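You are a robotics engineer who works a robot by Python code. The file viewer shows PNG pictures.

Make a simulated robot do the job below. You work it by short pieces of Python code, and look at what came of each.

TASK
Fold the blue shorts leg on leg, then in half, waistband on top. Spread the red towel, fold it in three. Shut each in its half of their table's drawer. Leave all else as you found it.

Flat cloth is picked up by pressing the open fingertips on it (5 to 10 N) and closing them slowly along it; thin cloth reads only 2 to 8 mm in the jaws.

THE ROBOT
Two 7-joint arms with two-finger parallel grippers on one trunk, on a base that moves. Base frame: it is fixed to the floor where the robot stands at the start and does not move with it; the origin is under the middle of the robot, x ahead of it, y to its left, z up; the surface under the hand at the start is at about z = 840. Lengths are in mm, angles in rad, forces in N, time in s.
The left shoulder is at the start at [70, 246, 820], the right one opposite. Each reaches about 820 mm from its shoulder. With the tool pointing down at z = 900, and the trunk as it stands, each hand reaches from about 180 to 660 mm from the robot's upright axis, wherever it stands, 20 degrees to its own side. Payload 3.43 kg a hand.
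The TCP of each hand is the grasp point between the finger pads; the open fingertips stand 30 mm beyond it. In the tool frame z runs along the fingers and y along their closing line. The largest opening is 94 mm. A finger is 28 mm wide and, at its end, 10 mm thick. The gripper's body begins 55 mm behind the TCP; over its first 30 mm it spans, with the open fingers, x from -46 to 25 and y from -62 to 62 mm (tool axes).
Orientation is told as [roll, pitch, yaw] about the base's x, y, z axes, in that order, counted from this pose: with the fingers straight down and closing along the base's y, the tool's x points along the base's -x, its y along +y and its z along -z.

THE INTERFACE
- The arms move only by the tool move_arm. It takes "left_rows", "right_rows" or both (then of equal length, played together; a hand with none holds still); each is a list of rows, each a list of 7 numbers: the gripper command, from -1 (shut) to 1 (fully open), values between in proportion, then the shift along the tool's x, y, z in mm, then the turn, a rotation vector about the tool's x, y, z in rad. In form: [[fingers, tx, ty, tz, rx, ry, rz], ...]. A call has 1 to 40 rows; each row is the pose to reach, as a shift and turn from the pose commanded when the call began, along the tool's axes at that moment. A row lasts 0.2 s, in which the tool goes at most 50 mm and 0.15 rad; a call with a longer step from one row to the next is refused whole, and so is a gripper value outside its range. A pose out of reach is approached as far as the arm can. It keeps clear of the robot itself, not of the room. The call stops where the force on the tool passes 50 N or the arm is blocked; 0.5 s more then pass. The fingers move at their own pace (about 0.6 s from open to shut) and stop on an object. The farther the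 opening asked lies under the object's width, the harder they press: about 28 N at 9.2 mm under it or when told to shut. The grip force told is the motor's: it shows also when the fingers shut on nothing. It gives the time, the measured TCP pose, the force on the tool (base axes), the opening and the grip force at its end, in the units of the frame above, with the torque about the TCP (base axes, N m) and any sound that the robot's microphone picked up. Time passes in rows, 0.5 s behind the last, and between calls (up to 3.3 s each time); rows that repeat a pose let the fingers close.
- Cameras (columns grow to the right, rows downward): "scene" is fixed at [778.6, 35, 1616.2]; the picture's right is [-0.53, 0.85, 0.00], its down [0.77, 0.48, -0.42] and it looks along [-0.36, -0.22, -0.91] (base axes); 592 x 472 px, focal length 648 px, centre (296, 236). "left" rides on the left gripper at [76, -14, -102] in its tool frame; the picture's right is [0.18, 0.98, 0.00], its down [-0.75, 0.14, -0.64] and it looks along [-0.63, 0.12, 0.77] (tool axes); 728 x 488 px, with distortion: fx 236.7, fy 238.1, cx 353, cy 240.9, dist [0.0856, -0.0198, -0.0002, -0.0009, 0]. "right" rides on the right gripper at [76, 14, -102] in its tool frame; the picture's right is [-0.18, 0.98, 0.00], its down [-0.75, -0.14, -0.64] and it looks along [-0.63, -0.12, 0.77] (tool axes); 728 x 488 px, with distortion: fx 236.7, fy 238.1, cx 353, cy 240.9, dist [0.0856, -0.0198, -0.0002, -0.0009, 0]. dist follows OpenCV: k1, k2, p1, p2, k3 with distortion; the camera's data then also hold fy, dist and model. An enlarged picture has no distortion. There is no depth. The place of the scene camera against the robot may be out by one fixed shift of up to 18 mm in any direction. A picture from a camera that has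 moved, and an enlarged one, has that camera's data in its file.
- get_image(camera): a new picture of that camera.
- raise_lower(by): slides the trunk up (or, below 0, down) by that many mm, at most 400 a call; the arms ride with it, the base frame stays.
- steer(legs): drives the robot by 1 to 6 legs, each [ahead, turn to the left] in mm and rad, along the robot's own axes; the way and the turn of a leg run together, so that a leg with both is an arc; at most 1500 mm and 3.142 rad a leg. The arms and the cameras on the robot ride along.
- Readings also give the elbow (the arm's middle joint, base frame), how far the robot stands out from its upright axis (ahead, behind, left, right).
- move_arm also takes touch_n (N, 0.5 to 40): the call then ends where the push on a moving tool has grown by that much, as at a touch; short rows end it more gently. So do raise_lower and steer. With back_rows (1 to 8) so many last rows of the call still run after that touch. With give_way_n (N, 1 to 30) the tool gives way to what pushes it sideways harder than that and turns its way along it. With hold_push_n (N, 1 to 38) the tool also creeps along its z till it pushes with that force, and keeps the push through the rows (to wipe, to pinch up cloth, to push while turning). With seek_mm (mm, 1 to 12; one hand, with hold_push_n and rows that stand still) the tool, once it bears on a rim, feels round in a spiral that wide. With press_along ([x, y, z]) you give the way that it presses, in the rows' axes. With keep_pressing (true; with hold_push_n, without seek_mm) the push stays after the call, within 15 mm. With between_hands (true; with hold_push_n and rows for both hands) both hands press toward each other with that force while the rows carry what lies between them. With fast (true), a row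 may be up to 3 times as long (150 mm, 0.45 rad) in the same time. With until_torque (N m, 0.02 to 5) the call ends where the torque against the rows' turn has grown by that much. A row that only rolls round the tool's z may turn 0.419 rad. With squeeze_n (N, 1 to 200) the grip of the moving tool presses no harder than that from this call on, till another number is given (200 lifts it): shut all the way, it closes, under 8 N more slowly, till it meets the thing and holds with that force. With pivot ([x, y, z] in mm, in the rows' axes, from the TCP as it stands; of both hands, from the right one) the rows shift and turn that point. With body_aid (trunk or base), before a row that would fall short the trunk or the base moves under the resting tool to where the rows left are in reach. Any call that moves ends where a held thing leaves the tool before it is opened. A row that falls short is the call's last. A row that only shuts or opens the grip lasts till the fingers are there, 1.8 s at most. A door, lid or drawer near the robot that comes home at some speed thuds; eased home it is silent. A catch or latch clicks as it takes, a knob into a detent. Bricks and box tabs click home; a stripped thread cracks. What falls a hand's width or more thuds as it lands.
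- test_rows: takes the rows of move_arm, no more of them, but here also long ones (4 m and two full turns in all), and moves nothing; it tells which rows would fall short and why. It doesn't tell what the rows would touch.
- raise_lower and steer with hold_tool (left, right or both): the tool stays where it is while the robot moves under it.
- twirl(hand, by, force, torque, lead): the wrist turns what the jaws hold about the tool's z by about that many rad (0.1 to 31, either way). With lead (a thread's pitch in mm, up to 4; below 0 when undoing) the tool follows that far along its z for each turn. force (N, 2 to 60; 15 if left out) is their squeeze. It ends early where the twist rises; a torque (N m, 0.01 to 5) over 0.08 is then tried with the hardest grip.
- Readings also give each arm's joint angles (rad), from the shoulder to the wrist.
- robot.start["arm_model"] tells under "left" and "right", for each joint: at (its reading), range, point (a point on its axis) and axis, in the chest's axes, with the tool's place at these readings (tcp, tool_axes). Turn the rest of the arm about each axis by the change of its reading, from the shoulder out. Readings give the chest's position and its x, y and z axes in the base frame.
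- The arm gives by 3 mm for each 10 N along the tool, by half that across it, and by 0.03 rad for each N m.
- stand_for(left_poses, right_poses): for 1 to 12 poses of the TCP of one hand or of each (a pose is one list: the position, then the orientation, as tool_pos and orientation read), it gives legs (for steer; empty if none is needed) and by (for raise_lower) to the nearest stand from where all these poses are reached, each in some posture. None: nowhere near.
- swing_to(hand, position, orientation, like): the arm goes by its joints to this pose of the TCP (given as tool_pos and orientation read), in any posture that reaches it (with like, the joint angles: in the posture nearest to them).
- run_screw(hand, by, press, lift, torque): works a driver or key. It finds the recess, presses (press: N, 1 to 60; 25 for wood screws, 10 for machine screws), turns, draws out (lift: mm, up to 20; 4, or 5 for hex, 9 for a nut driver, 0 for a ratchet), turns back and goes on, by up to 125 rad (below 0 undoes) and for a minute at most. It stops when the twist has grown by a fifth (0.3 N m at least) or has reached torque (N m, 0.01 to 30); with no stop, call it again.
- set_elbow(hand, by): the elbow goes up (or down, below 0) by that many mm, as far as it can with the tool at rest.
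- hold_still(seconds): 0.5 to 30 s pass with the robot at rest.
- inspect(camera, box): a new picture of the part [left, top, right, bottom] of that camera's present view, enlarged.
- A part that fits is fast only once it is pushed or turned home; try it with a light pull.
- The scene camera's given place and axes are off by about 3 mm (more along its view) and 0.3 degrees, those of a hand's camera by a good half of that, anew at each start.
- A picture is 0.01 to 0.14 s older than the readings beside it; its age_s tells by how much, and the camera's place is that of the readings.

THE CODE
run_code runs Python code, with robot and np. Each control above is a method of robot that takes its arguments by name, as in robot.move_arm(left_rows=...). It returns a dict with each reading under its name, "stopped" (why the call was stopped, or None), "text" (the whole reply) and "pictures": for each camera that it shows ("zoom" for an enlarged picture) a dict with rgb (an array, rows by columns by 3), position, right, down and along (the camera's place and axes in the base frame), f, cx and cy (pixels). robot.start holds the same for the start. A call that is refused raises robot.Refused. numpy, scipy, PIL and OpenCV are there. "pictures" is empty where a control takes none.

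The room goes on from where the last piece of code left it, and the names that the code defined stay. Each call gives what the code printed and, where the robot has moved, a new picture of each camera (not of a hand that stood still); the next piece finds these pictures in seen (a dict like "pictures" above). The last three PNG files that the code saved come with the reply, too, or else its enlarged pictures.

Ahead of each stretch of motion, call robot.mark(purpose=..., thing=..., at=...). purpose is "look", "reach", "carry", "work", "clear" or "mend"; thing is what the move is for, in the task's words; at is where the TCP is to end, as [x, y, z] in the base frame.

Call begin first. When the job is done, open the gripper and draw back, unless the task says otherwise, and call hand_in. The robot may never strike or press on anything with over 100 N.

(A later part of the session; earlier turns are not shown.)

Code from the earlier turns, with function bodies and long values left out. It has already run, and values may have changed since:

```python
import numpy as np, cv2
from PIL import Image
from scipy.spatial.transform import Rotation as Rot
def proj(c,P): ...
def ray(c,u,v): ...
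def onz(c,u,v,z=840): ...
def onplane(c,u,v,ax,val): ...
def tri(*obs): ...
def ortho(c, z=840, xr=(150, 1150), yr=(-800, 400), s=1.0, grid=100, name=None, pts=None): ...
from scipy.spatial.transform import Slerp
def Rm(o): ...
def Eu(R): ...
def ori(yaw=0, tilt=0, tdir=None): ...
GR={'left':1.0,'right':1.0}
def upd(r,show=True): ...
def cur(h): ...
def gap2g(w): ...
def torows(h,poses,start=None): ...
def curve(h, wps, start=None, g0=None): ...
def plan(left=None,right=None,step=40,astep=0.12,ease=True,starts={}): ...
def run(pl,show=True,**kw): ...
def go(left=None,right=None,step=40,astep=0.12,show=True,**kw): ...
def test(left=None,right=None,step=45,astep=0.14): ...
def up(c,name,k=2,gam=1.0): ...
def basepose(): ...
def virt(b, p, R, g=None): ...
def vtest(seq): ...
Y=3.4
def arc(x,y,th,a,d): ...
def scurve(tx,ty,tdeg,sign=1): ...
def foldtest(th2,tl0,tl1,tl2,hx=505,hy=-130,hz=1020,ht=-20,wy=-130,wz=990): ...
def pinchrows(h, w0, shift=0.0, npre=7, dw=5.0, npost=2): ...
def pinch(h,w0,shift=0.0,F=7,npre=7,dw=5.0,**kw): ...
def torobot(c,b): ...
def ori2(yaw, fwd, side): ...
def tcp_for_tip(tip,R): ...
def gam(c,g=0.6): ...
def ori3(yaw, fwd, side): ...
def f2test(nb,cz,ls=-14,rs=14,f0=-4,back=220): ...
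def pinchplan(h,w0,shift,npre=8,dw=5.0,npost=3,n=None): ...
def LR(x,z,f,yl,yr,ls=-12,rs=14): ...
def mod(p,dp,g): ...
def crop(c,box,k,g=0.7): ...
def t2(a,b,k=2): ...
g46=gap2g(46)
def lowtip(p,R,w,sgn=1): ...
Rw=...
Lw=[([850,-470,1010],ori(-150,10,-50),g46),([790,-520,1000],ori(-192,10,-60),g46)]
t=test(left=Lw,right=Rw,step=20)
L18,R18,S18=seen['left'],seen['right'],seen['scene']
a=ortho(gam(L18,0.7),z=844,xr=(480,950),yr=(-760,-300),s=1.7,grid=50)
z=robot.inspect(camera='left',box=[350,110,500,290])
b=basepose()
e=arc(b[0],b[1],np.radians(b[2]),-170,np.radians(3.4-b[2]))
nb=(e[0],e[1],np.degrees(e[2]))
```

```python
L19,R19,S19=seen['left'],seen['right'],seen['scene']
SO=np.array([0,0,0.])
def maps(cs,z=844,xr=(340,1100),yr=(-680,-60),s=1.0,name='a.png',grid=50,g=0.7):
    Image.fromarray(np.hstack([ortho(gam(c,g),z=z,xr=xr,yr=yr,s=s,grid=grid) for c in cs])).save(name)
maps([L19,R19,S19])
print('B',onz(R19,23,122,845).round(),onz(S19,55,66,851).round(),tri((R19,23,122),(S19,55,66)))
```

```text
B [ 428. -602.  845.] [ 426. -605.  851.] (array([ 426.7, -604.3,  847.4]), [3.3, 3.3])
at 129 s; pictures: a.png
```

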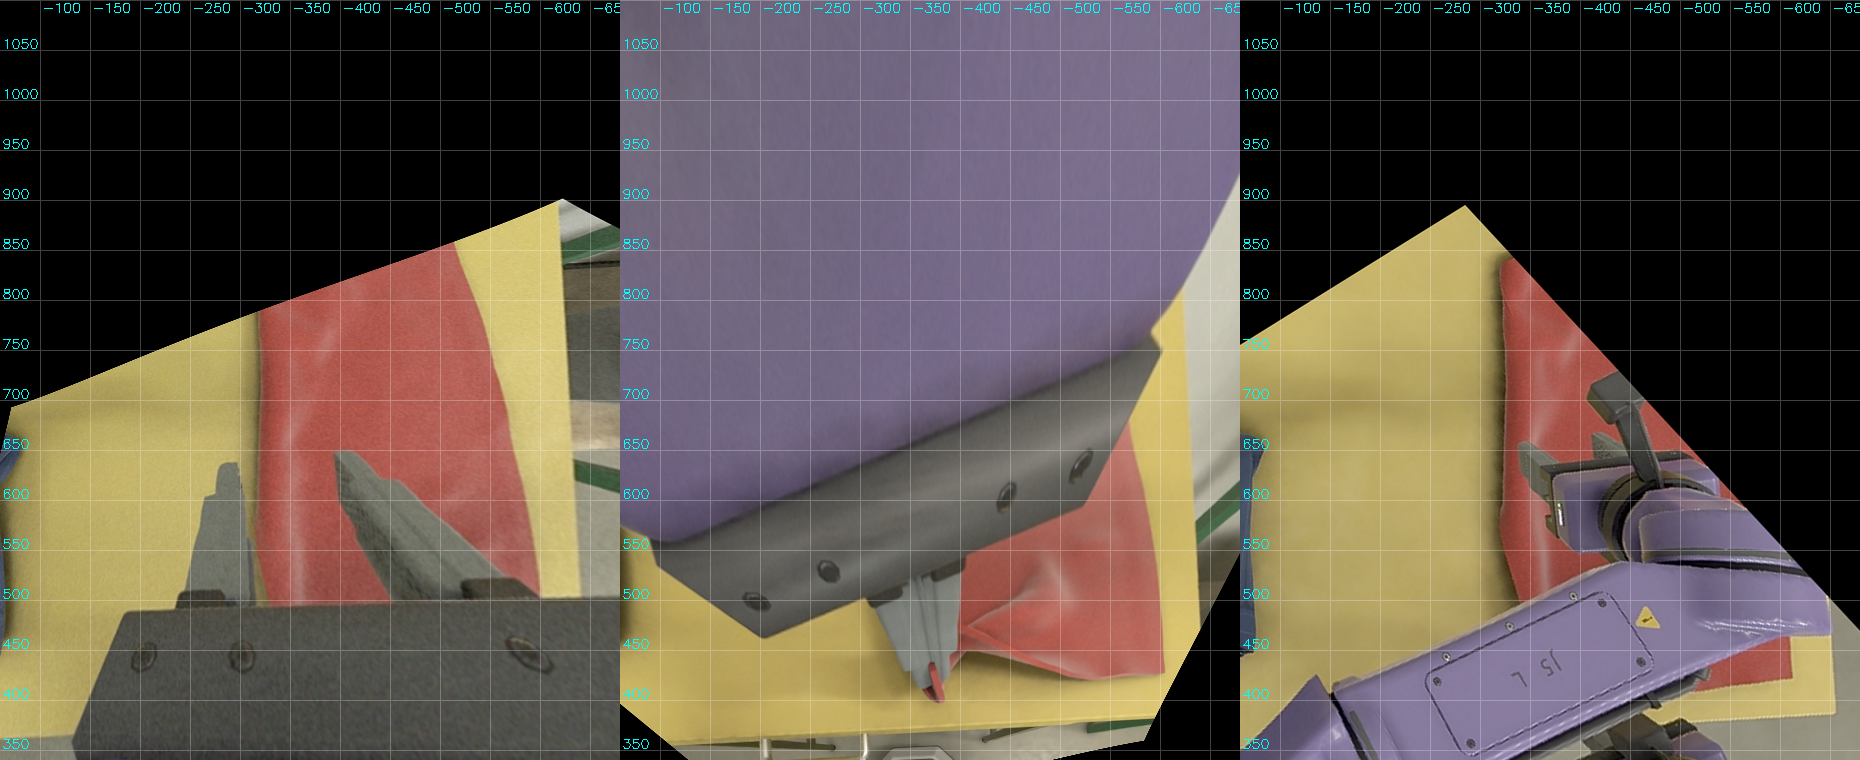

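```python
Rr=ori3(-88,15,0)
Rw=[(tcp_for_tip([415,-345,890],ori3(-35,5,0)),ori3(-35,5,0),-1),(tcp_for_tip([425,-318,872],Rr),Rr,-1)]
Lw=[([670,-230,1050],ori(-100,12,-10),g46),([680,-200,1080],ori(-25,25,-25),g46)]
t=test(left=Lw,right=Rw,step=30)
if 'every row' in t['text']:
    robot.mark(purpose='work',thing="red towel",at=[float(x) for x in Rw[-1][0]])
    r=go(left=Lw,right=Rw,step=30,astep=0.14)
    L20=robot.get_image(camera='left')['pictures']['left']; R20=robot.get_image(camera='right')['pictures']['right']; S20=robot.get_image(camera='scene')['pictures']['scene']
    maps([L20,R20,S20])
```

```text
20 rows: right hand would fall short: row 12, 13, 14, 15, 16, 17, 18, 19, 20 (row 12: the arm would meet the robot's body; short by 3.0 mm and 0.087 rad; another posture of the arm reaches the last pose; with body_aid the robot looks for a place from which the rows are in reach)
at 129 s; pictures: scene
```

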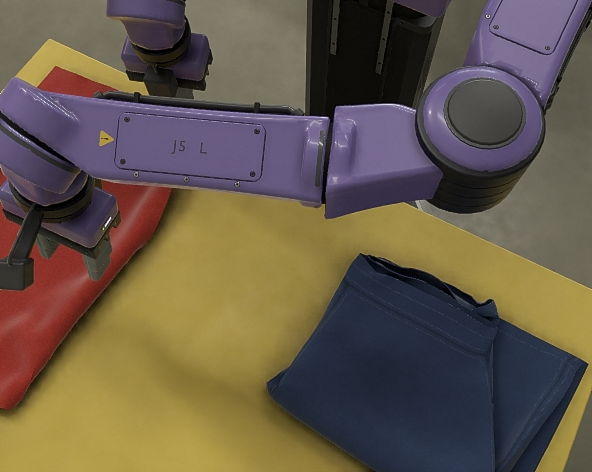

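```python
for yaw,fw,sd in ((-88,0,0),(-85,-5,8),(-75,0,0),(-70,-8,0),(-60,-8,0)):
    Rr=ori3(yaw,fw,sd); print(yaw,fw,sd,end=' ')
    Rw=[(tcp_for_tip([415,-345,890],ori3(-30,-4,0)),ori3(-30,-4,0),-1),(tcp_for_tip([425,-318,872],Rr),Rr,-1)]
    t=test(left=Lw,right=Rw,step=30)
    if 'every row' in t['text']: break
if 'every row' in t['text']:
    robot.mark(purpose='work',thing="red towel",at=[float(x) for x in Rw[-1][0]])
    r=go(left=Lw,right=Rw,step=30,astep=0.14)
    L20=robot.get_image(camera='left')['pictures']['left']; R20=robot.get_image(camera='right')['pictures']['right']; S20=robot.get_image(camera='scene')['pictures']['scene']
    maps([L20,R20,S20])
```

```text
-88 0 0 20 rows: right hand would fall short: row 20 (row 20: the arm would meet the robot's body; short by 2.0 mm and 0.052 rad; another posture of the arm reaches the last pose; with body_aid the robot looks for a place from which the rows are in reach)
-85 -5 8 20 rows: every row is in reach
t=133.8 stopped=None
 left: p=[681.2, -200.0, 1079.5] o=[-0.002, -0.435, -0.433] F=[-1.3, -1.4, 0.9] gap=47.1 gf=0.1 elb=[430.0, 118.0, 1274.0]
 right: p=[428.2, -321.9, 901.5] o=[-0.073, 0.147, -1.433] F=[2.7, -2.2, 0.3] gap=3.0 gf=27.4 elb=[433.0, -473.0, 1400.0]
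 base=[127.4, -275.7, 0.053] chest=[127.9, -277.4, 1217.8]
 left joints allow a turn about the tool's z of: [4.189, -1.92] | right joints allow a turn about the tool's z of: [1.222, -6.283] | stops so far: 1
at 134 s; pictures: scene, right, left, a.png
```

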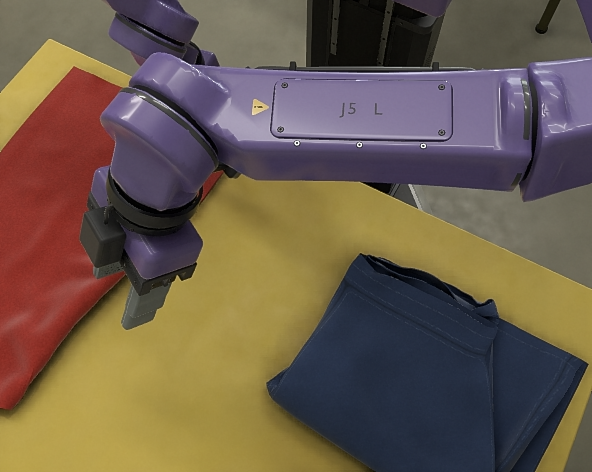

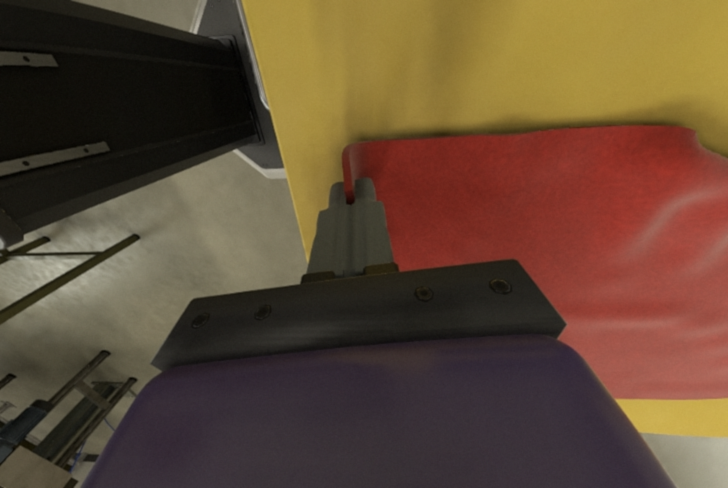

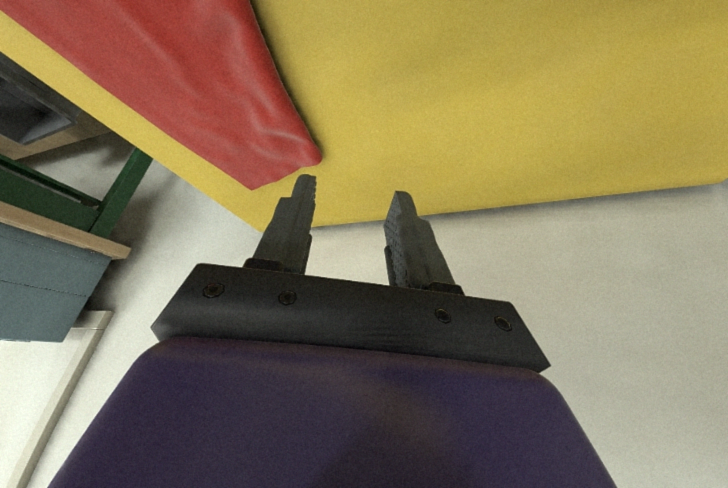

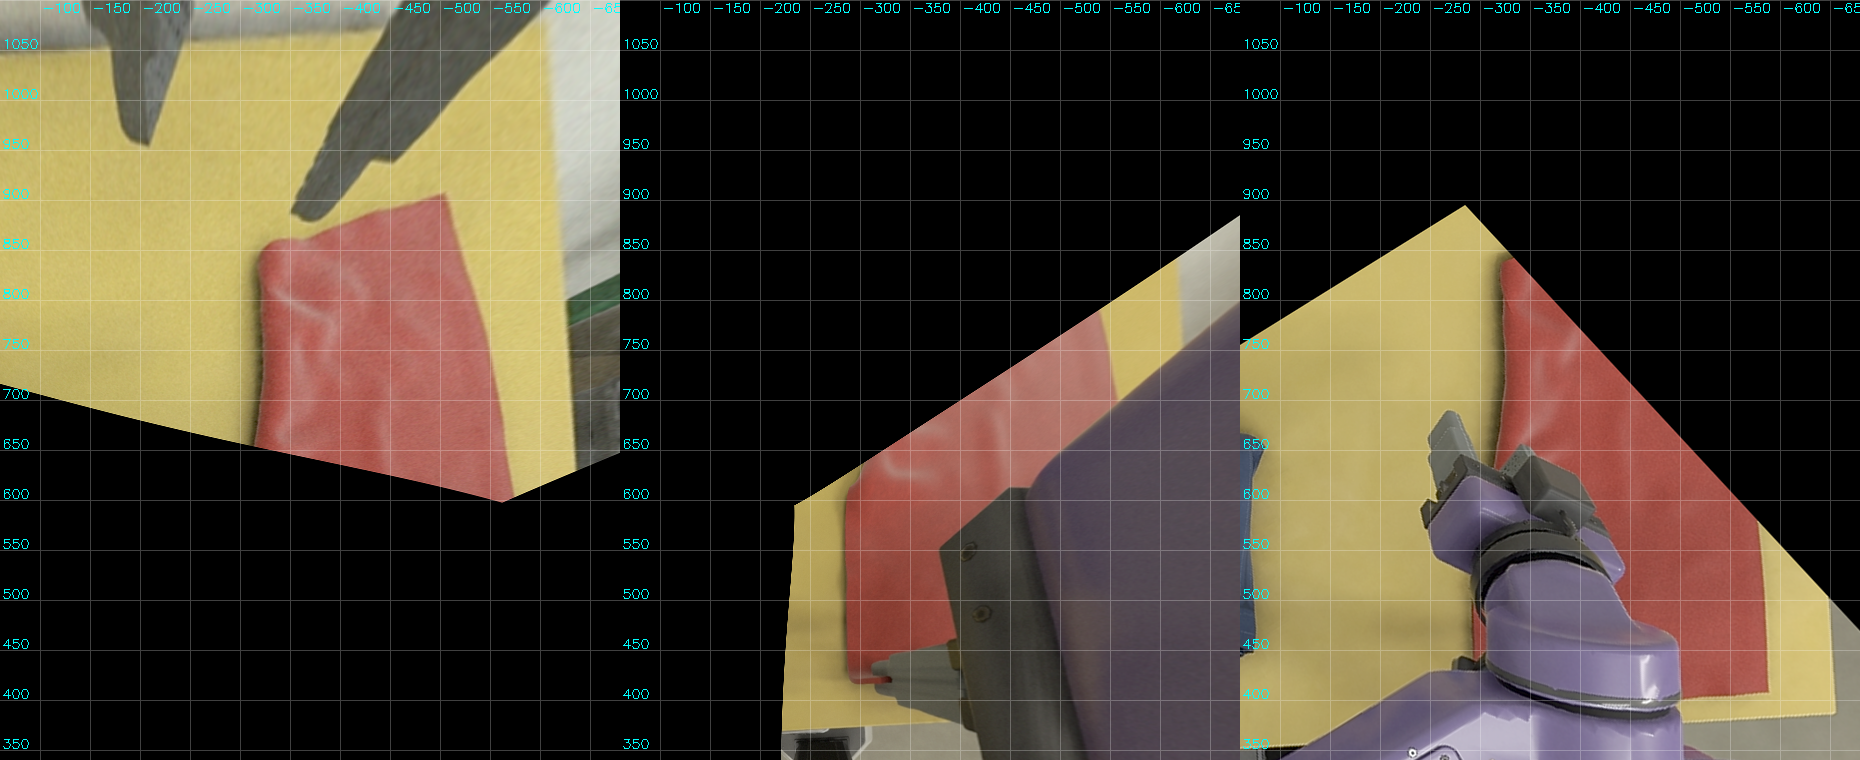

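```python
print('B',onz(S20,74,67,851).round(),'A',onz(L20,251,190,845).round())
def hands(x,z,f,yc=-340,half=126,yawr=-90,ls=0,rs=0):
    Rl,Rr=ori3(-90,f,ls),ori3(yawr,f,rs)
    ev=np.array([-np.sin(np.radians(Y)),np.cos(np.radians(Y)),0]); c=np.array([x,yc+(x-430)*np.tan(np.radians(Y)),z])
    return (tcp_for_tip(c+half*ev,Rl),Rl),(tcp_for_tip(c-half*ev,Rr),Rr)
b=basepose()
for back in (0,60):
  for yawr in (-90,90):
    print('== back',back,'yawr',yawr)
    s=(b[0]-back,b[1],b[2]); s2=(b[0]+40,b[1],b[2])
    seq=[(s,([560,-230,1000],ori3(-60,10,0)),([440,-450,980],ori3(yawr/3 if yawr>0 else -90,0,0))),(s,*hands(430,842,6,-437,126,yawr)),(s,*hands(520,1000,20,-400,126,yawr)),(s,*hands(680,1250,45,-360,126,yawr)),(s,*hands(800,1380,65,-340,126,yawr)),
         (s2,*hands(960,1370,70,-340,126,yawr)),(s2,*hands(800,1200,55,-340,126,yawr)),(s2,*hands(620,1010,35,-340,126,yawr)),(s,*hands(520,930,25,-340,126,yawr)),(s,*hands(455,852,20,-340,126,yawr))]
    vtest(seq)
```

```text
B [ 413. -580.  851.] A [ 906. -503.  845.]
== back 0 yawr -90
right hand would fall short: row 1, 2, 3, 4, 8, 9, 10 (row 1: joint 4 at its end (1 is at the shoulder); short by 19.0 mm and 0.017 rad; the last pose is in reach with the trunk moved by -350.0 mm; with body_aid the robot looks for a place from which the rows are in reach)
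== back 0 yawr 90
right hand would fall short: row 1, 2, 3, 4, 5, 6, 7, 8, 9, 10 (row 1: joint 4 at its end (1 is at the shoulder); short by 12.0 mm and 0.14 rad; the last pose is in reach with the trunk moved by -350.0 mm; with body_aid the robot looks for a place from which the rows are in reach)
== back 60 yawr -90
right hand would fall short: row 8 (row 8: joint 1 at its end (1 is at the shoulder); short by 195.0 mm and 0.262 rad; another posture of the arm reaches the last pose; with body_aid the robot looks for a place from which the rows are in reach)
== back 60 yawr 90
right hand would fall short: row 5, 7 (row 5: the arm is stretched; short by 113.0 mm and 4.136 rad; another posture of the arm reaches the last pose; with body_aid the robot looks for a place from which the rows are in reach)
at 134 s; pictures: scene
```

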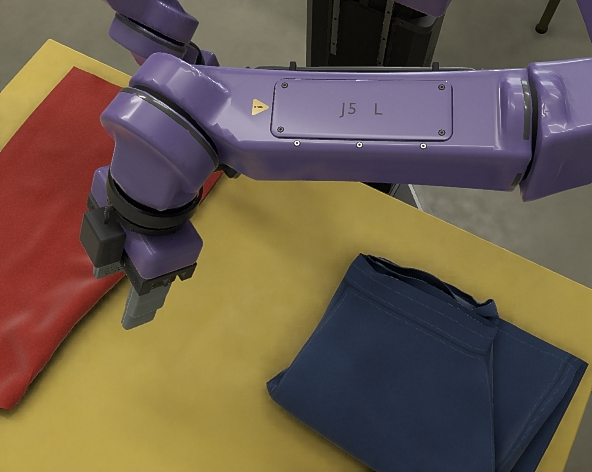

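```python
def dense(seq,k=3):
    out=[seq[0]]
    for a,b_ in zip(seq[:-1],seq[1:]):
        for f in np.linspace(0,1,k+1)[1:]:
            st=tuple(np.array(a[0])*(1-f)+np.array(b_[0])*f)
            hs=[(np.array(a[i][0])*(1-f)+np.array(b_[i][0])*f,Slerp([0,1],Rot.from_matrix([a[i][1],b_[i][1]]))(f).as_matrix()) for i in(1,2)]
            out.append((st,*hs))
    return out
b=basepose()
for back,fwd,xt,tl in ((60,0,915,65),(60,0,935,75),(60,120,985,55),(70,120,975,55)):
  for yawr in (-90,90):
    print('== back',back,'fwd',fwd,xt,tl,'yawr',yawr)
    s=(b[0]-back,b[1],b[2]); s2=(b[0]-back+fwd,b[1],b[2]); yc=-325
    seq=[(s,*hands(430,842,6,-437,126,yawr)),(s,*hands(560,1050,20,-390,126,yawr)),(s,*hands(xt-fwd-20,1350,tl-5,yc,126,yawr)),
         (s2,*hands(xt,1330,tl,yc,126,yawr)),(s,*hands(800,1260,52,yc,126,yawr)),(s,*hands(660,1120,35,yc,126,yawr)),(s,*hands(520,960,20,yc,126,yawr)),(s,*hands(450,852,15,yc,126,yawr))]
    vtest([(s,([560,-230,1000],ori3(-60,10,0)),([440,-450,980],ori3(yawr/3 if yawr>0 else -90,0,0)))]+dense(seq))
```

```text
== back 60 fwd 0 915 65 yawr -90
left hand would fall short: row 8, 9, 10, 11 (row 8: the arm is stretched; short by 22.0 mm and 0.035 rad; another posture of the arm reaches the last pose; with body_aid the robot looks for a place from which the rows are in reach)
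== back 60 fwd 0 915 65 yawr 90
left hand would fall short: row 8, 9, 10, 11 (row 8: the arm is stretched; short by 22.0 mm and 0.035 rad; another posture of the arm reaches the last pose; with body_aid the robot looks for a place from which the rows are in reach)
right hand would fall short: row 9, 13 (row 9: the arm is stretched; short by 9.0 mm and 6.004 rad; another posture of the arm reaches the last pose; with body_aid the robot looks for a place from which the rows are in reach)
== back 60 fwd 0 935 75 yawr -90
left hand would fall short: row 8, 9, 10, 11 (row 8: the arm is stretched; short by 8.0 mm and 0.017 rad; another posture of the arm reaches the last pose; with body_aid the robot looks for a place from which the rows are in reach)
== back 60 fwd 0 935 75 yawr 90
left hand would fall short: row 8, 9, 10, 11 (row 8: the arm is stretched; short by 9.0 mm and 0.0 rad; another posture of the arm reaches the last pose; with body_aid the robot looks for a place from which the rows are in reach)
right hand would fall short: row 8, 13 (row 8: the arm is stretched; short by 121.0 mm and 5.027 rad; another posture of the arm reaches the last pose; with body_aid the robot looks for a place from which the rows are in reach)
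== back 60 fwd 120 985 55 yawr -90
left hand would fall short: row 8 (row 8: the arm is stretched; short by 5.0 mm and 0.0 rad; another posture of the arm reaches the last pose; with body_aid the robot looks for a place from which the rows are in reach)
== back 60 fwd 120 985 55 yawr 90
left hand would fall short: row 8 (row 8: the arm is stretched; short by 5.0 mm and 0.0 rad; another posture of the arm reaches the last pose; with body_aid the robot looks for a place from which the rows are in reach)
== back 70 fwd 120 975 55 yawr -90
left hand would fall short: row 8 (row 8: the arm is stretched; short by 5.0 mm and 0.0 rad; another posture of the arm reaches the last pose; with body_aid the robot looks for a place from which the rows are in reach)
== back 70 fwd 120 975 55 yawr 90
left hand would fall short: row 8 (row 8: the arm is stretched; short by 5.0 mm and 0.0 rad; another posture of the arm reaches the last pose; with body_aid the robot looks for a place from which the rows are in reach)
at 134 s; pictures: scene
```

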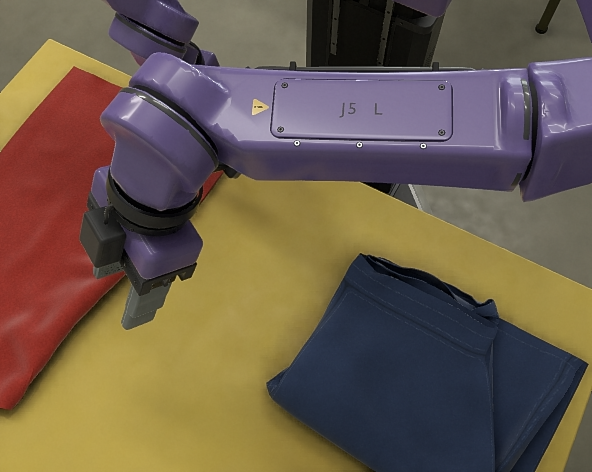

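```python
b=basepose(); s=(b[0]-65*np.cos(np.radians(b[2])),b[1]-65*np.sin(np.radians(b[2])),b[2])
p,R=cur('right'); pl,Rl=cur('left'); g44=gap2g(44)
Rh=ori3(-90,7,0)
rw=virt(s,tcp_for_tip([428,-556,910],Rh),Rh,g44); lw=virt(s,tcp_for_tip([415,-305,915],Rh),Rh,g44)
P0_={'right':[(p+[-1,0,-8],R,-1),(p+[-2,0,-17],R,-1),(p+[-2,0,-18],R,gap2g(22)),(p+[-3,0,-16],R,g44),(p+[-5,0,-4],R,g44)],'left':[(pl,Rl,g44)]*5}
GR['right']=g44; GR['left']=g44
Q=plan(left=[([640,-190,1060],ori(-40,20,-20),g44),([560,-230,1010],ori(-70,12,0),g44),lw],right=[(p+[10,-25,35],R,g44),([470,-470,955],ori3(-88,0,4),g44),rw],step=35,astep=0.13,starts={'right':P0_['right'][-1][:2]})
P={h:P0_[h]+Q[h] for h in Q}
t=robot.test_rows(**{h+'_rows':torows(h,P[h]) for h in P});print(t['text'])
if 'every row' in t['text']:
    robot.mark(purpose='reach',thing="red towel's near corners",at=[428,-556,940])
    r=run(P)
    if not r['stopped']: r=upd(robot.steer(legs=[[-65,0]]))
```

```text
every row is in reach
t=137.8 stopped=None
 left: p=[476.3, -301.8, 944.2] o=[0.122, 0.007, -1.515] F=[-1.0, -2.8, 1.5] gap=44.1 gf=0.1 elb=[472.0, 16.0, 1232.0]
 right: p=[489.5, -553.8, 939.4] o=[0.119, 0.003, -1.511] F=[3.5, -1.8, -0.1] gap=44.1 gf=0.0 elb=[376.0, -575.0, 1451.0]
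 base=[127.4, -275.7, 0.053] chest=[127.9, -277.8, 1217.6]
 left joints allow a turn about the tool's z of: [3.84, -2.793] | right joints allow a turn about the tool's z of: [2.793, -5.934] | stops so far: 1
t=139.6 stopped=None
 left: p=[412.3, -305.6, 944.3] o=[0.12, 0.005, -1.515] F=[-1.2, -3.5, 1.9] gap=44.1 gf=0.0 elb=[408.0, 12.0, 1232.0]
 right: p=[425.4, -557.6, 939.4] o=[0.119, 0.002, -1.511] F=[3.4, -1.9, 0.8] gap=44.1 gf=0.0 elb=[312.0, -579.0, 1451.0]
 base=[63.7, -280.4, 0.054] chest=[63.8, -281.7, 1217.6]
 stops so far: 1
at 140 s; pictures: scene, right, left
```

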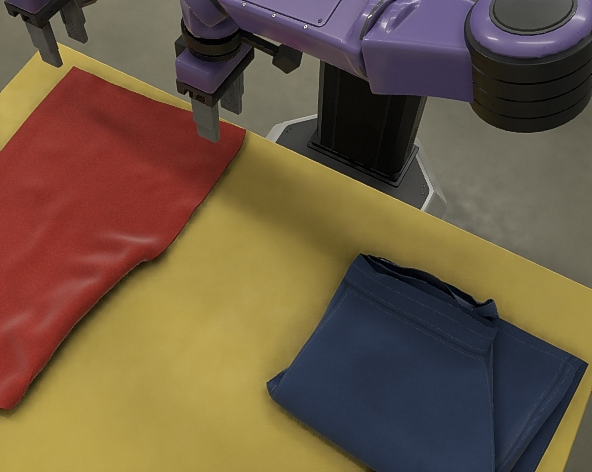

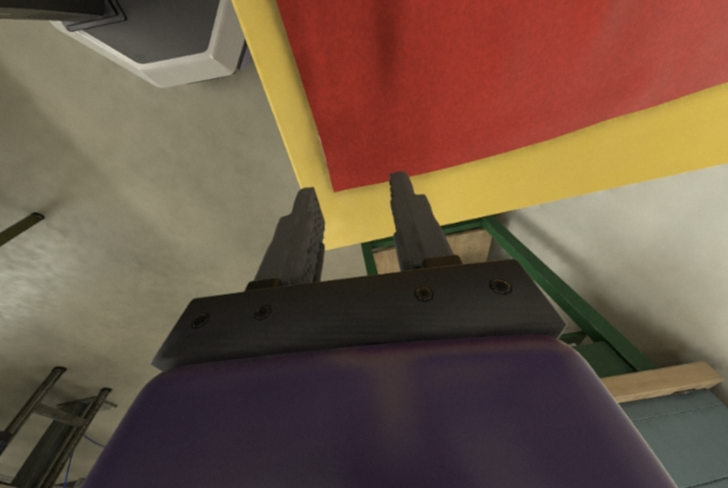

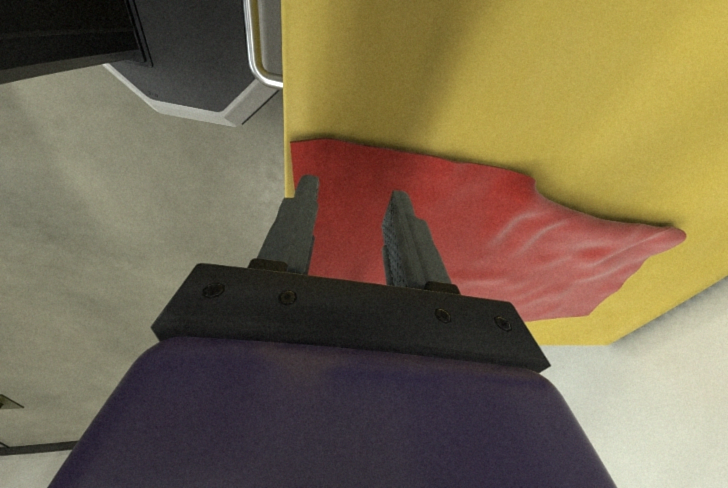

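```python
L21,R21,S21=seen['left'],seen['right'],seen['scene']
print('C',onz(L21,291,143,845).round(),onz(S21,246,130,851).round(),'edge',onz(L21,294,192,845).round(),'table',onz(L21,284,140,840).round())
print('B',onz(R21,333,191,845).round(),onz(S21,74,67,851).round(),'edge',onz(R21,316,125,845).round(),onz(R21,277,2,845).round(),'table',onz(R21,300,180,840).round())
maps([L21,R21],xr=(340,540),yr=(-660,-240),s=2.2,grid=20,z=845)
```

```text
C [ 372. -303.  845.] [ 371. -301.  851.] edge [ 378. -346.  845.] table [ 367. -303.  840.]
B [ 416. -580.  845.] [ 413. -580.  851.] edge [ 413. -525.  845.] [ 406. -462.  845.] table [ 389. -567.  840.]
at 140 s; pictures: a.png
```

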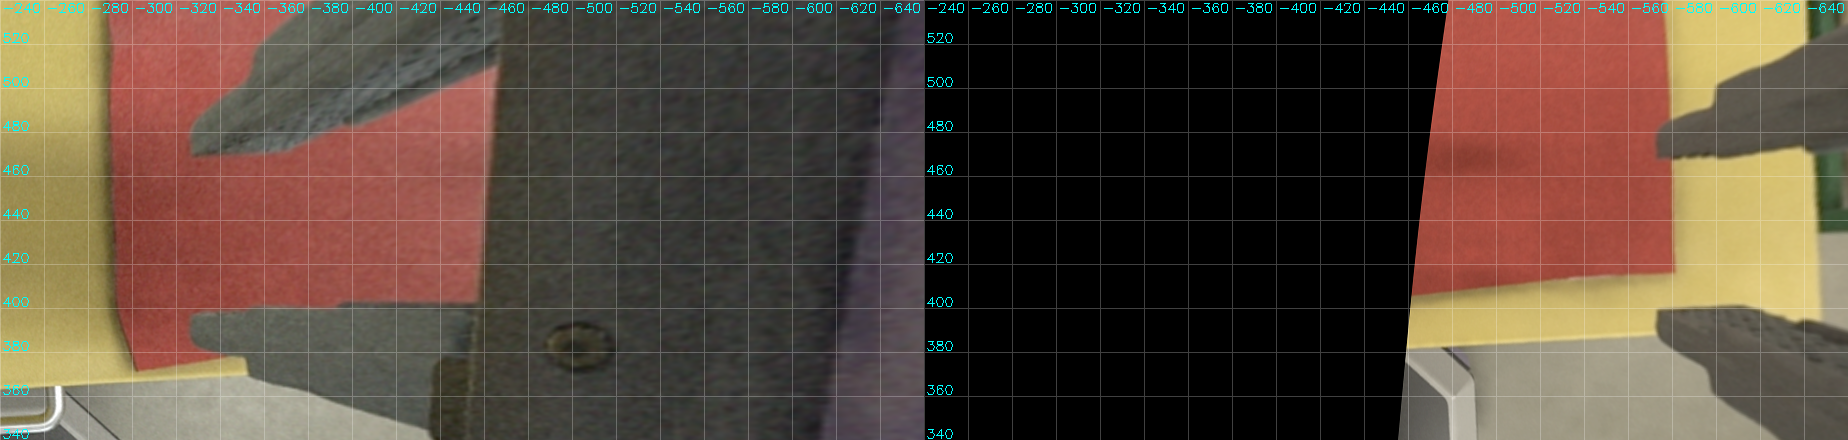

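```python
Rl,Rr=ori3(-86,5,0),ori3(-89,6,0); w=38; g=gap2g(w)
Lw=[(tcp_for_tip([393,-320,875],Rl),Rl,g),(tcp_for_tip([390,-321,853],Rl),Rl,g)]
Rw=[(tcp_for_tip([429,-557,875],Rr),Rr,g),(tcp_for_tip([429,-557,853],Rr),Rr,g)]
t=test(left=Lw+[(tcp_for_tip([390,-321,841],Rl),Rl,g)],right=Rw+[(tcp_for_tip([429,-557,841],Rr),Rr,g)],step=20)
if 'every row' in t['text']:
    robot.mark(purpose='reach',thing="red towel's near corners",at=[405,-321,872])
    r=go(left=Lw,right=Rw,step=20)
    if not r['stopped']:
        r=upd(robot.move_arm(left_rows=pinchplan('left',w,[15,2,0],npre=6,npost=4),right_rows=pinchplan('right',w,[15,1,0],npre=6,npost=4),hold_push_n=7)); GR['left']=GR['right']=-1.0
    def zooms(box=[270,110,440,240]):
        ims=[gam(robot.inspect(camera=h,box=box)['pictures']['zoom'],0.7)['rgb'] for h in('left','right')]
        Image.fromarray(np.hstack(ims)).save('a.png')
    zooms()
```

```text
6 rows: every row is in reach
t=141.3 stopped=None
 left: p=[386.9, -321.3, 883.0] o=[0.086, -0.005, -1.442] F=[-1.3, -3.1, 1.9] gap=38.2 gf=0.0 elb=[410.0, -12.0, 1194.0]
 right: p=[425.7, -557.5, 882.6] o=[0.108, -0.002, -1.494] F=[2.8, -1.6, 0.2] gap=38.8 gf=0.1 elb=[371.0, -526.0, 1404.0]
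 base=[63.7, -280.4, 0.054] chest=[63.5, -282.0, 1218.1]
 left joints allow a turn about the tool's z of: [3.84, -2.269] | right joints allow a turn about the tool's z of: [3.84, -1.745] | stops so far: 1
t=149.8 stopped=None
 left: p=[402.6, -318.9, 873.3] o=[0.087, -0.009, -1.442] F=[-2.1, -4.5, 7.0] gap=0.0 gf=14.6 elb=[409.0, -10.0, 1191.0]
 right: p=[441.2, -555.9, 872.4] o=[0.106, -0.004, -1.494] F=[2.3, -2.3, 7.2] gap=7.4 gf=3.1 elb=[379.0, -533.0, 1393.0]
 base=[63.7, -280.4, 0.054] chest=[62.3, -281.5, 1218.2]
 left joints allow a turn about the tool's z of: [3.665, -2.269] | right joints allow a turn about the tool's z of: [3.84, -2.094] | stops so far: 1
at 150 s; pictures: scene, right, left, a.png
```

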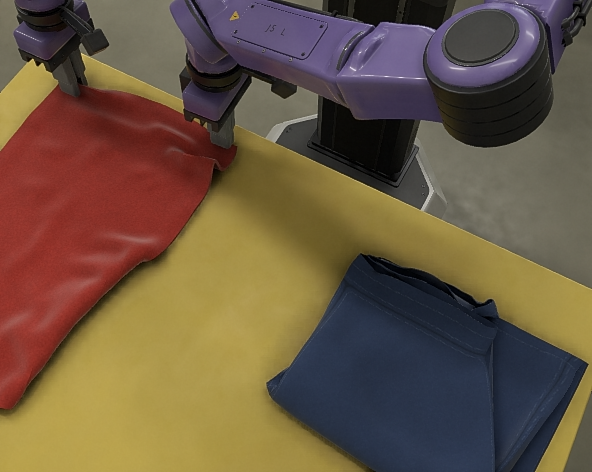

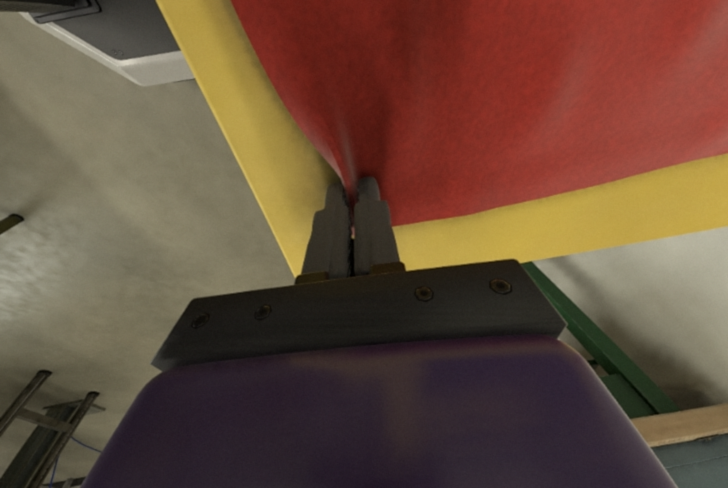

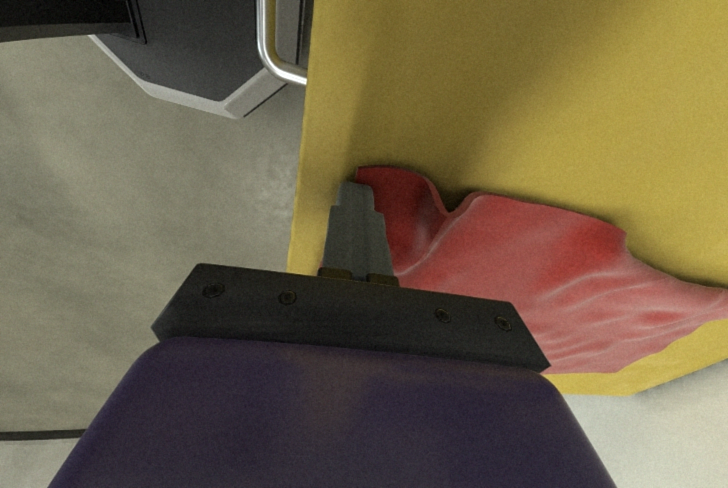

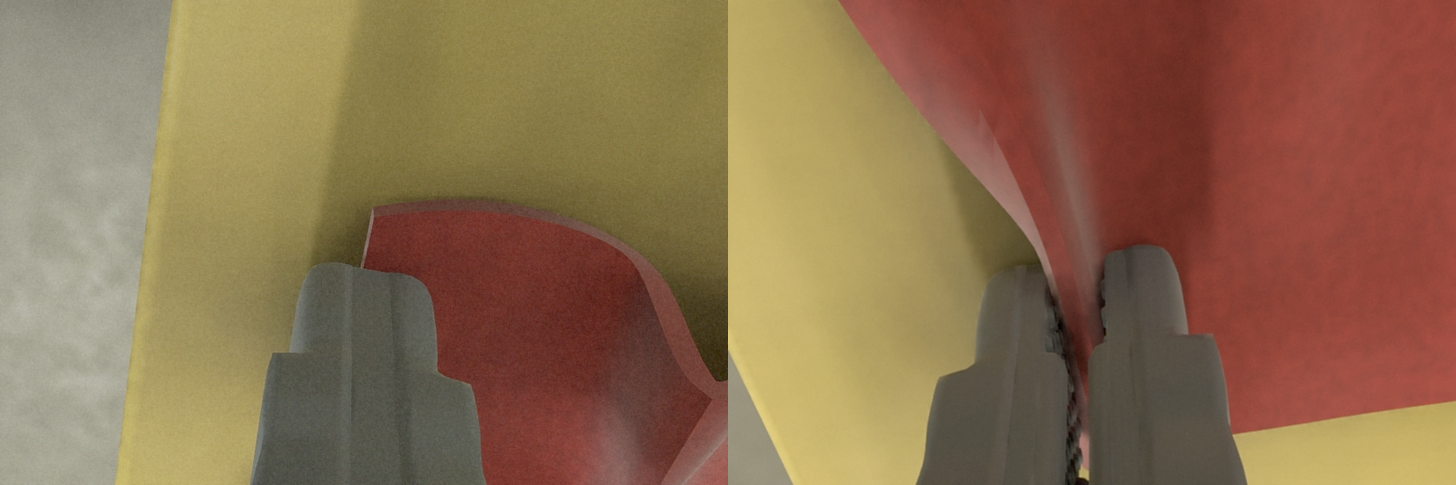

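```python
p,R=cur('left'); Rl=ori3(-86,1,0); w=38; g=gap2g(w)
robot.mark(purpose='mend',thing="red towel's near corner",at=[415,-320,890])
P={'left':[(p+[0,0,8],R,-1),(p+[4,0,16],Rl,gap2g(20)),(p+[9,0,18],Rl,g),(p+[10,0,17],Rl,g)]}
r=run(P)
L22=robot.inspect(camera='left',box=[250,100,490,260])['pictures']['zoom']; up(L22,'b.png',1.2,0.7)
maps([L22,robot.get_image(camera='scene')['pictures']['scene']],xr=(350,510),yr=(-400,-260),s=4,grid=20,z=845)
```

```text
t=151.8 stopped=None
 left: p=[413.4, -319.7, 887.8] o=[0.021, -0.002, -1.442] F=[-1.3, -3.4, 1.2] gap=38.2 gf=0.1 elb=[410.0, -6.0, 1197.0]
 right: p=[441.2, -555.9, 872.3] o=[0.106, -0.005, -1.494] F=[1.6, -1.1, 8.2] gap=7.4 gf=3.4 elb=[379.0, -533.0, 1393.0]
 base=[63.7, -280.4, 0.054] chest=[62.9, -281.4, 1218.1]
 left joints allow a turn about the tool's z of: [3.665, -2.793] | stops so far: 1
at 152 s; pictures: scene, left, b.png, a.png
```

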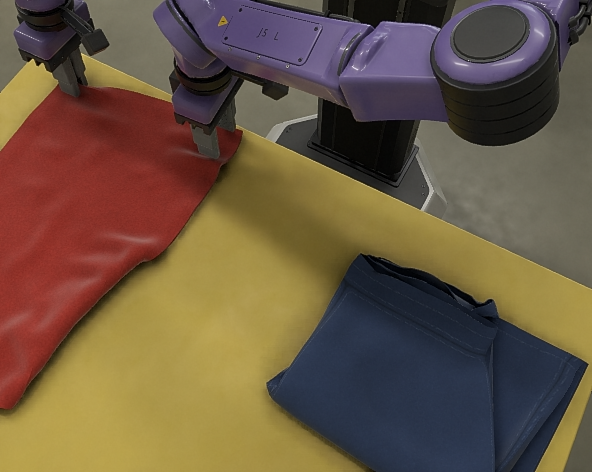

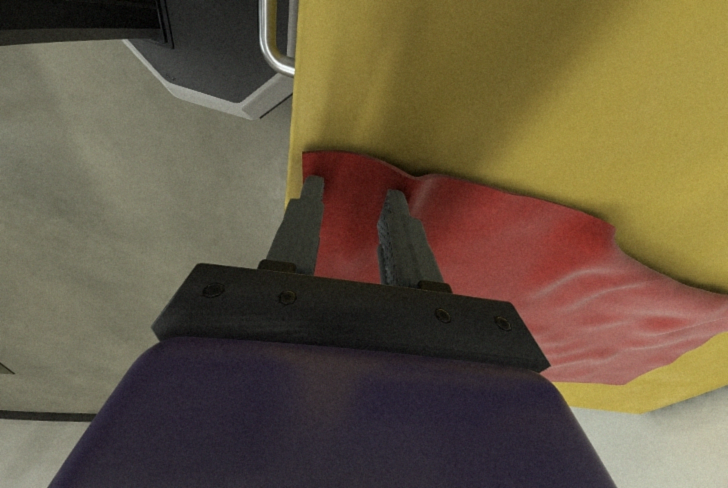

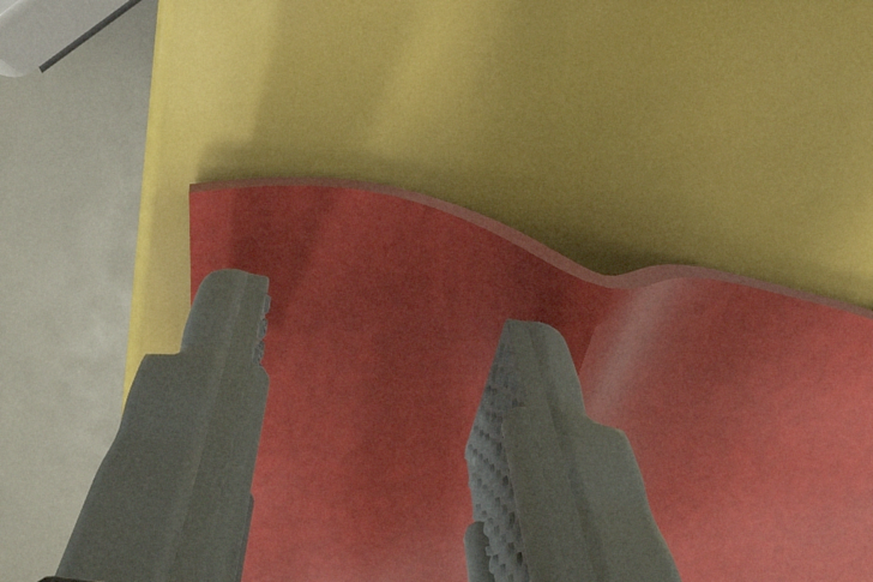

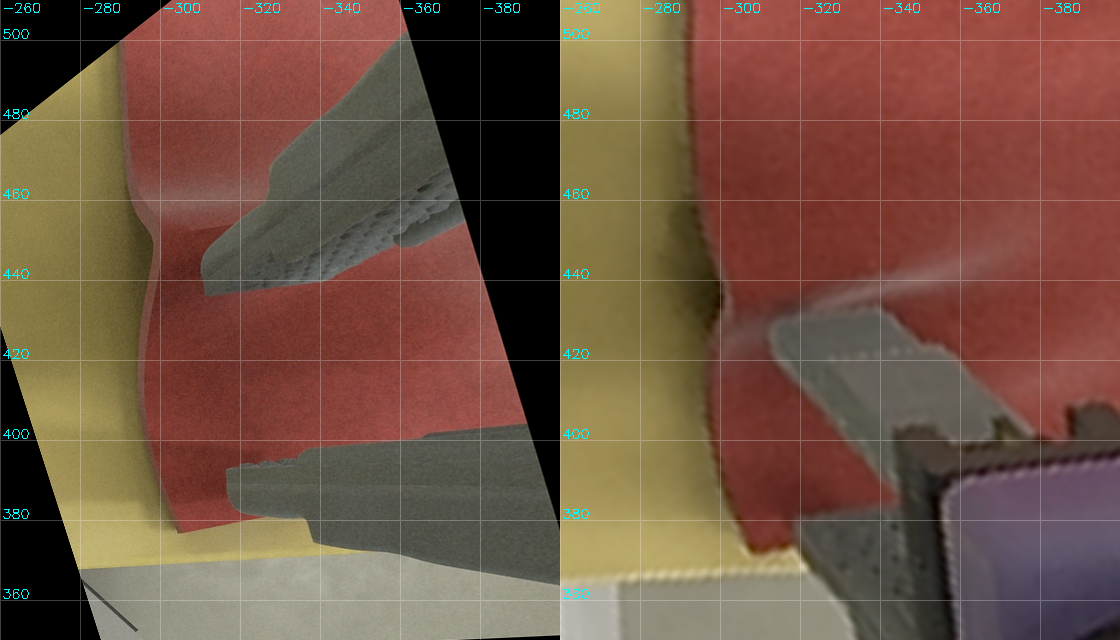

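```python
Rl=ori3(-85,1.5,0)
robot.mark(purpose='mend',thing="red towel's near corner",at=[409,-320,873])
r=go(left=[(tcp_for_tip([398,-321,857],Rl),Rl,g),(tcp_for_tip([394.5,-321,851],Rl),Rl,g)],step=10)
r=upd(robot.move_arm(left_rows=pinchplan('left',w,[15,2,0],npre=6,npost=3),hold_push_n=9)); GR['left']=-1.0
zooms()
```

```text
t=152.9 stopped=None
 left: p=[393.9, -320.7, 881.2] o=[0.023, -0.003, -1.426] F=[-1.0, -3.7, 1.3] gap=38.2 gf=0.0 elb=[410.0, -9.0, 1193.0]
 right: p=[441.2, -555.8, 872.3] o=[0.106, -0.005, -1.494] F=[2.4, -2.3, 7.7] gap=7.4 gf=3.6 elb=[379.0, -533.0, 1393.0]
 base=[63.7, -280.4, 0.054] chest=[62.9, -281.3, 1217.4]
 left joints allow a turn about the tool's z of: [3.665, -2.618] | stops so far: 1
t=161.1 stopped=None
 left: p=[408.2, -319.3, 873.0] o=[0.03, -0.004, -1.426] F=[-2.8, -4.9, 8.9] gap=6.7 gf=5.3 elb=[409.0, -10.0, 1191.0]
 right: p=[441.1, -555.9, 872.4] o=[0.108, -0.003, -1.494] F=[3.2, -1.5, 7.3] gap=7.4 gf=3.1 elb=[379.0, -533.0, 1393.0]
 base=[63.7, -280.4, 0.054] chest=[62.3, -281.5, 1217.4]
 left joints allow a turn about the tool's z of: [3.665, -2.618] | stops so far: 1
at 161 s; pictures: scene, left, a.png
```

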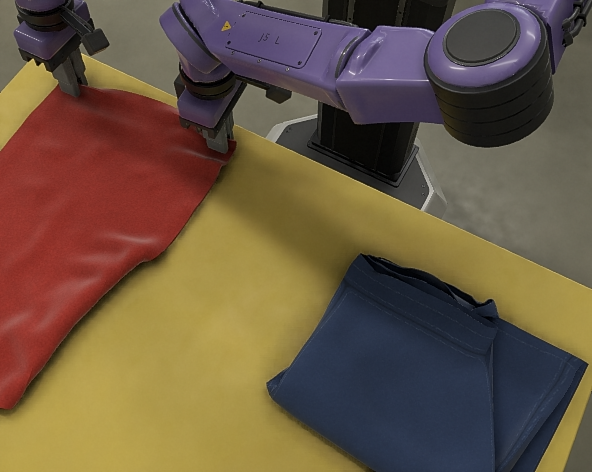

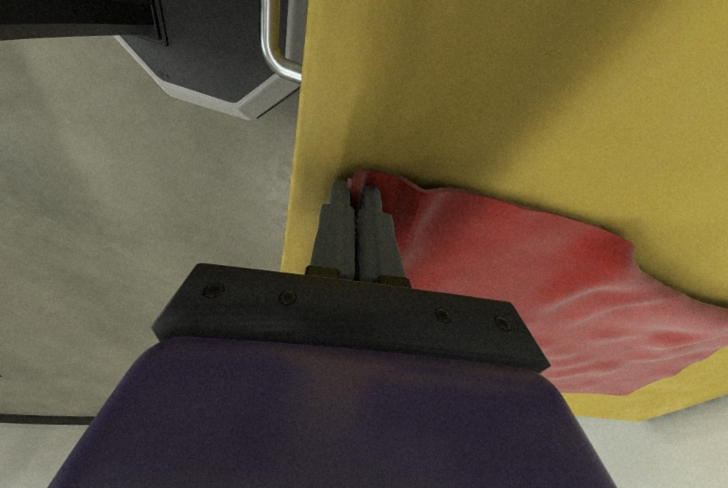

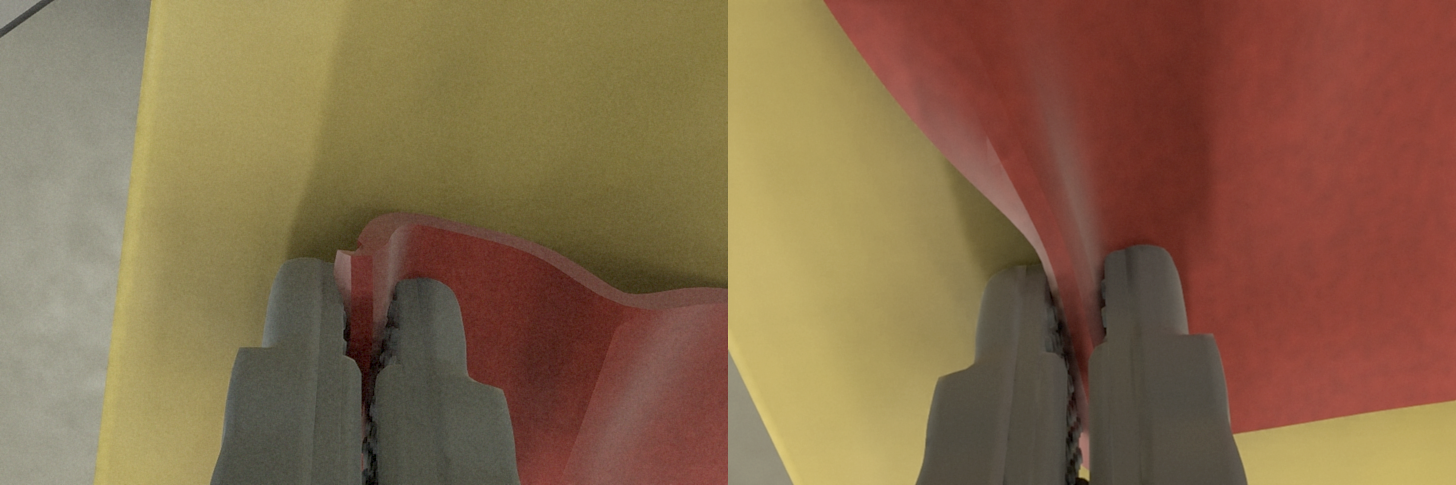

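```python
def H2_(x,z,f,yc,half=121,yaw=-90):
    a,b_=hands(x,z,f,yc,half,yaw); return (a[0],a[1],-1),(b_[0],b_[1],-1)
pl,Rl=cur('left');pr,Rr=cur('right')
W=[H2_(450,900,8,-432,120),H2_(560,1060,22,-390),H2_(700,1240,40,-355),H2_(815,1365,52,-345)]
Q=plan(left=[w_[0] for w_ in W],right=[w_[1] for w_ in W],step=32)
P={'left':[(pl,Rl,-1),(pl+[0,0,1],Rl,-1),(pl+[0,0,3],Rl,-1)]+Q['left'],'right':[(pr,Rr,-1),(pr+[0,0,1],Rr,-1),(pr+[0,0,3],Rr,-1)]+Q['right']}
t=robot.test_rows(**{h+'_rows':torows(h,P[h]) for h in P});print(len(P['left']),t['text'])
if 'every row' in t['text']:
    robot.mark(purpose='work',thing="red towel",at=[float(x) for x in W[-1][0][0]])
    r=run(P)
```

```text
25 every row is in reach
t=167.5 stopped=None
 left: p=[788.4, -204.4, 1377.7] o=[0.902, 0.009, -1.511] F=[-3.1, -1.8, 2.7] gap=6.3 gf=3.4 elb=[375.0, -62.0, 1354.0]
 right: p=[802.1, -445.9, 1379.3] o=[0.904, 0.004, -1.513] F=[2.4, -2.7, -2.0] gap=4.4 gf=27.9 elb=[334.0, -546.0, 1438.0]
 base=[63.7, -280.4, 0.054] chest=[64.1, -281.7, 1217.0]
 left joints allow a turn about the tool's z of: [2.443, -3.491] | right joints allow a turn about the tool's z of: [1.222, -5.411] | stops so far: 1
at 168 s; pictures: scene, right, left
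```

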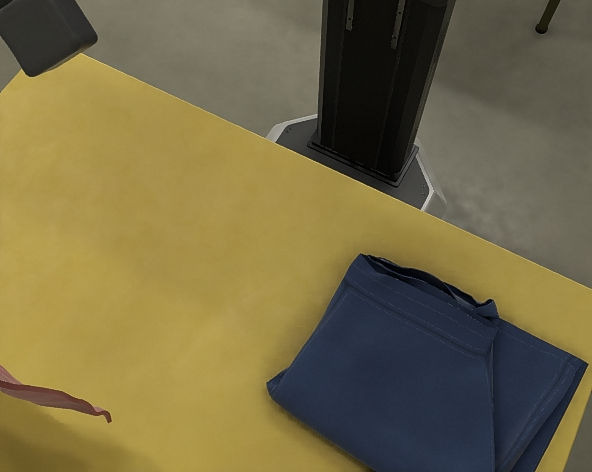

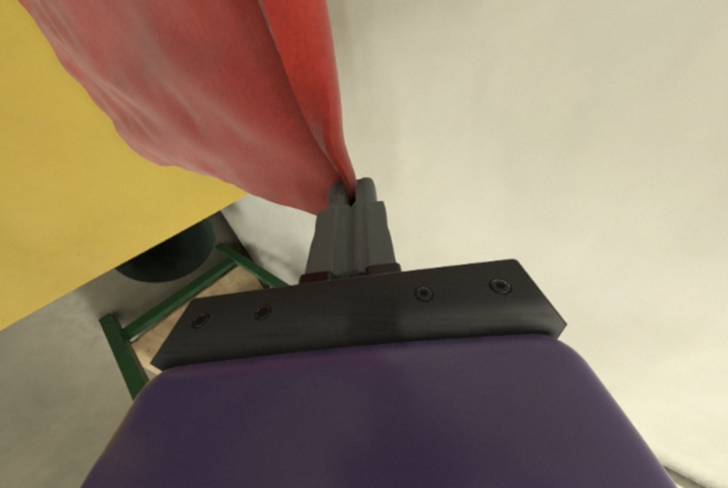

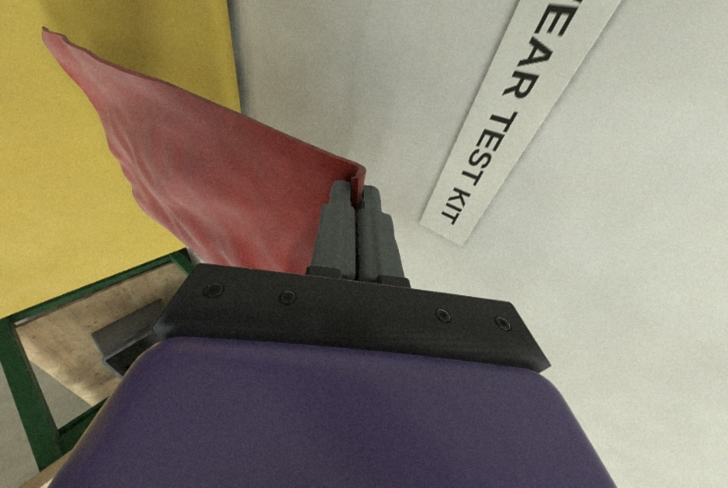

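```python
L23,S23=seen['left'],seen['scene']
print('D',tri((L23,43,28),(S23,109,422)))
r=upd(robot.move_arm(left_rows=[[-1,0,0,0,0,0,0]],squeeze_n=200))
```

```text
D (array([ 787.6, -197.6,  895.9]), [0.1, 0.1])
t=171.7 stopped=None
 left: p=[788.3, -204.2, 1377.8] o=[0.902, 0.009, -1.511] F=[-2.6, -2.7, 1.9] gap=6.3 gf=3.2 elb=[375.0, -62.0, 1354.0]
 right: p=[801.9, -446.0, 1379.3] o=[0.904, 0.002, -1.513] F=[2.1, -2.4, -2.4] gap=4.4 gf=28.1 elb=[334.0, -546.0, 1438.0]
 base=[63.7, -280.4, 0.054] chest=[64.0, -281.8, 1217.0]
 left joints allow a turn about the tool's z of: [2.443, -3.491] | stops so far: 1
at 172 s; pictures: scene
```

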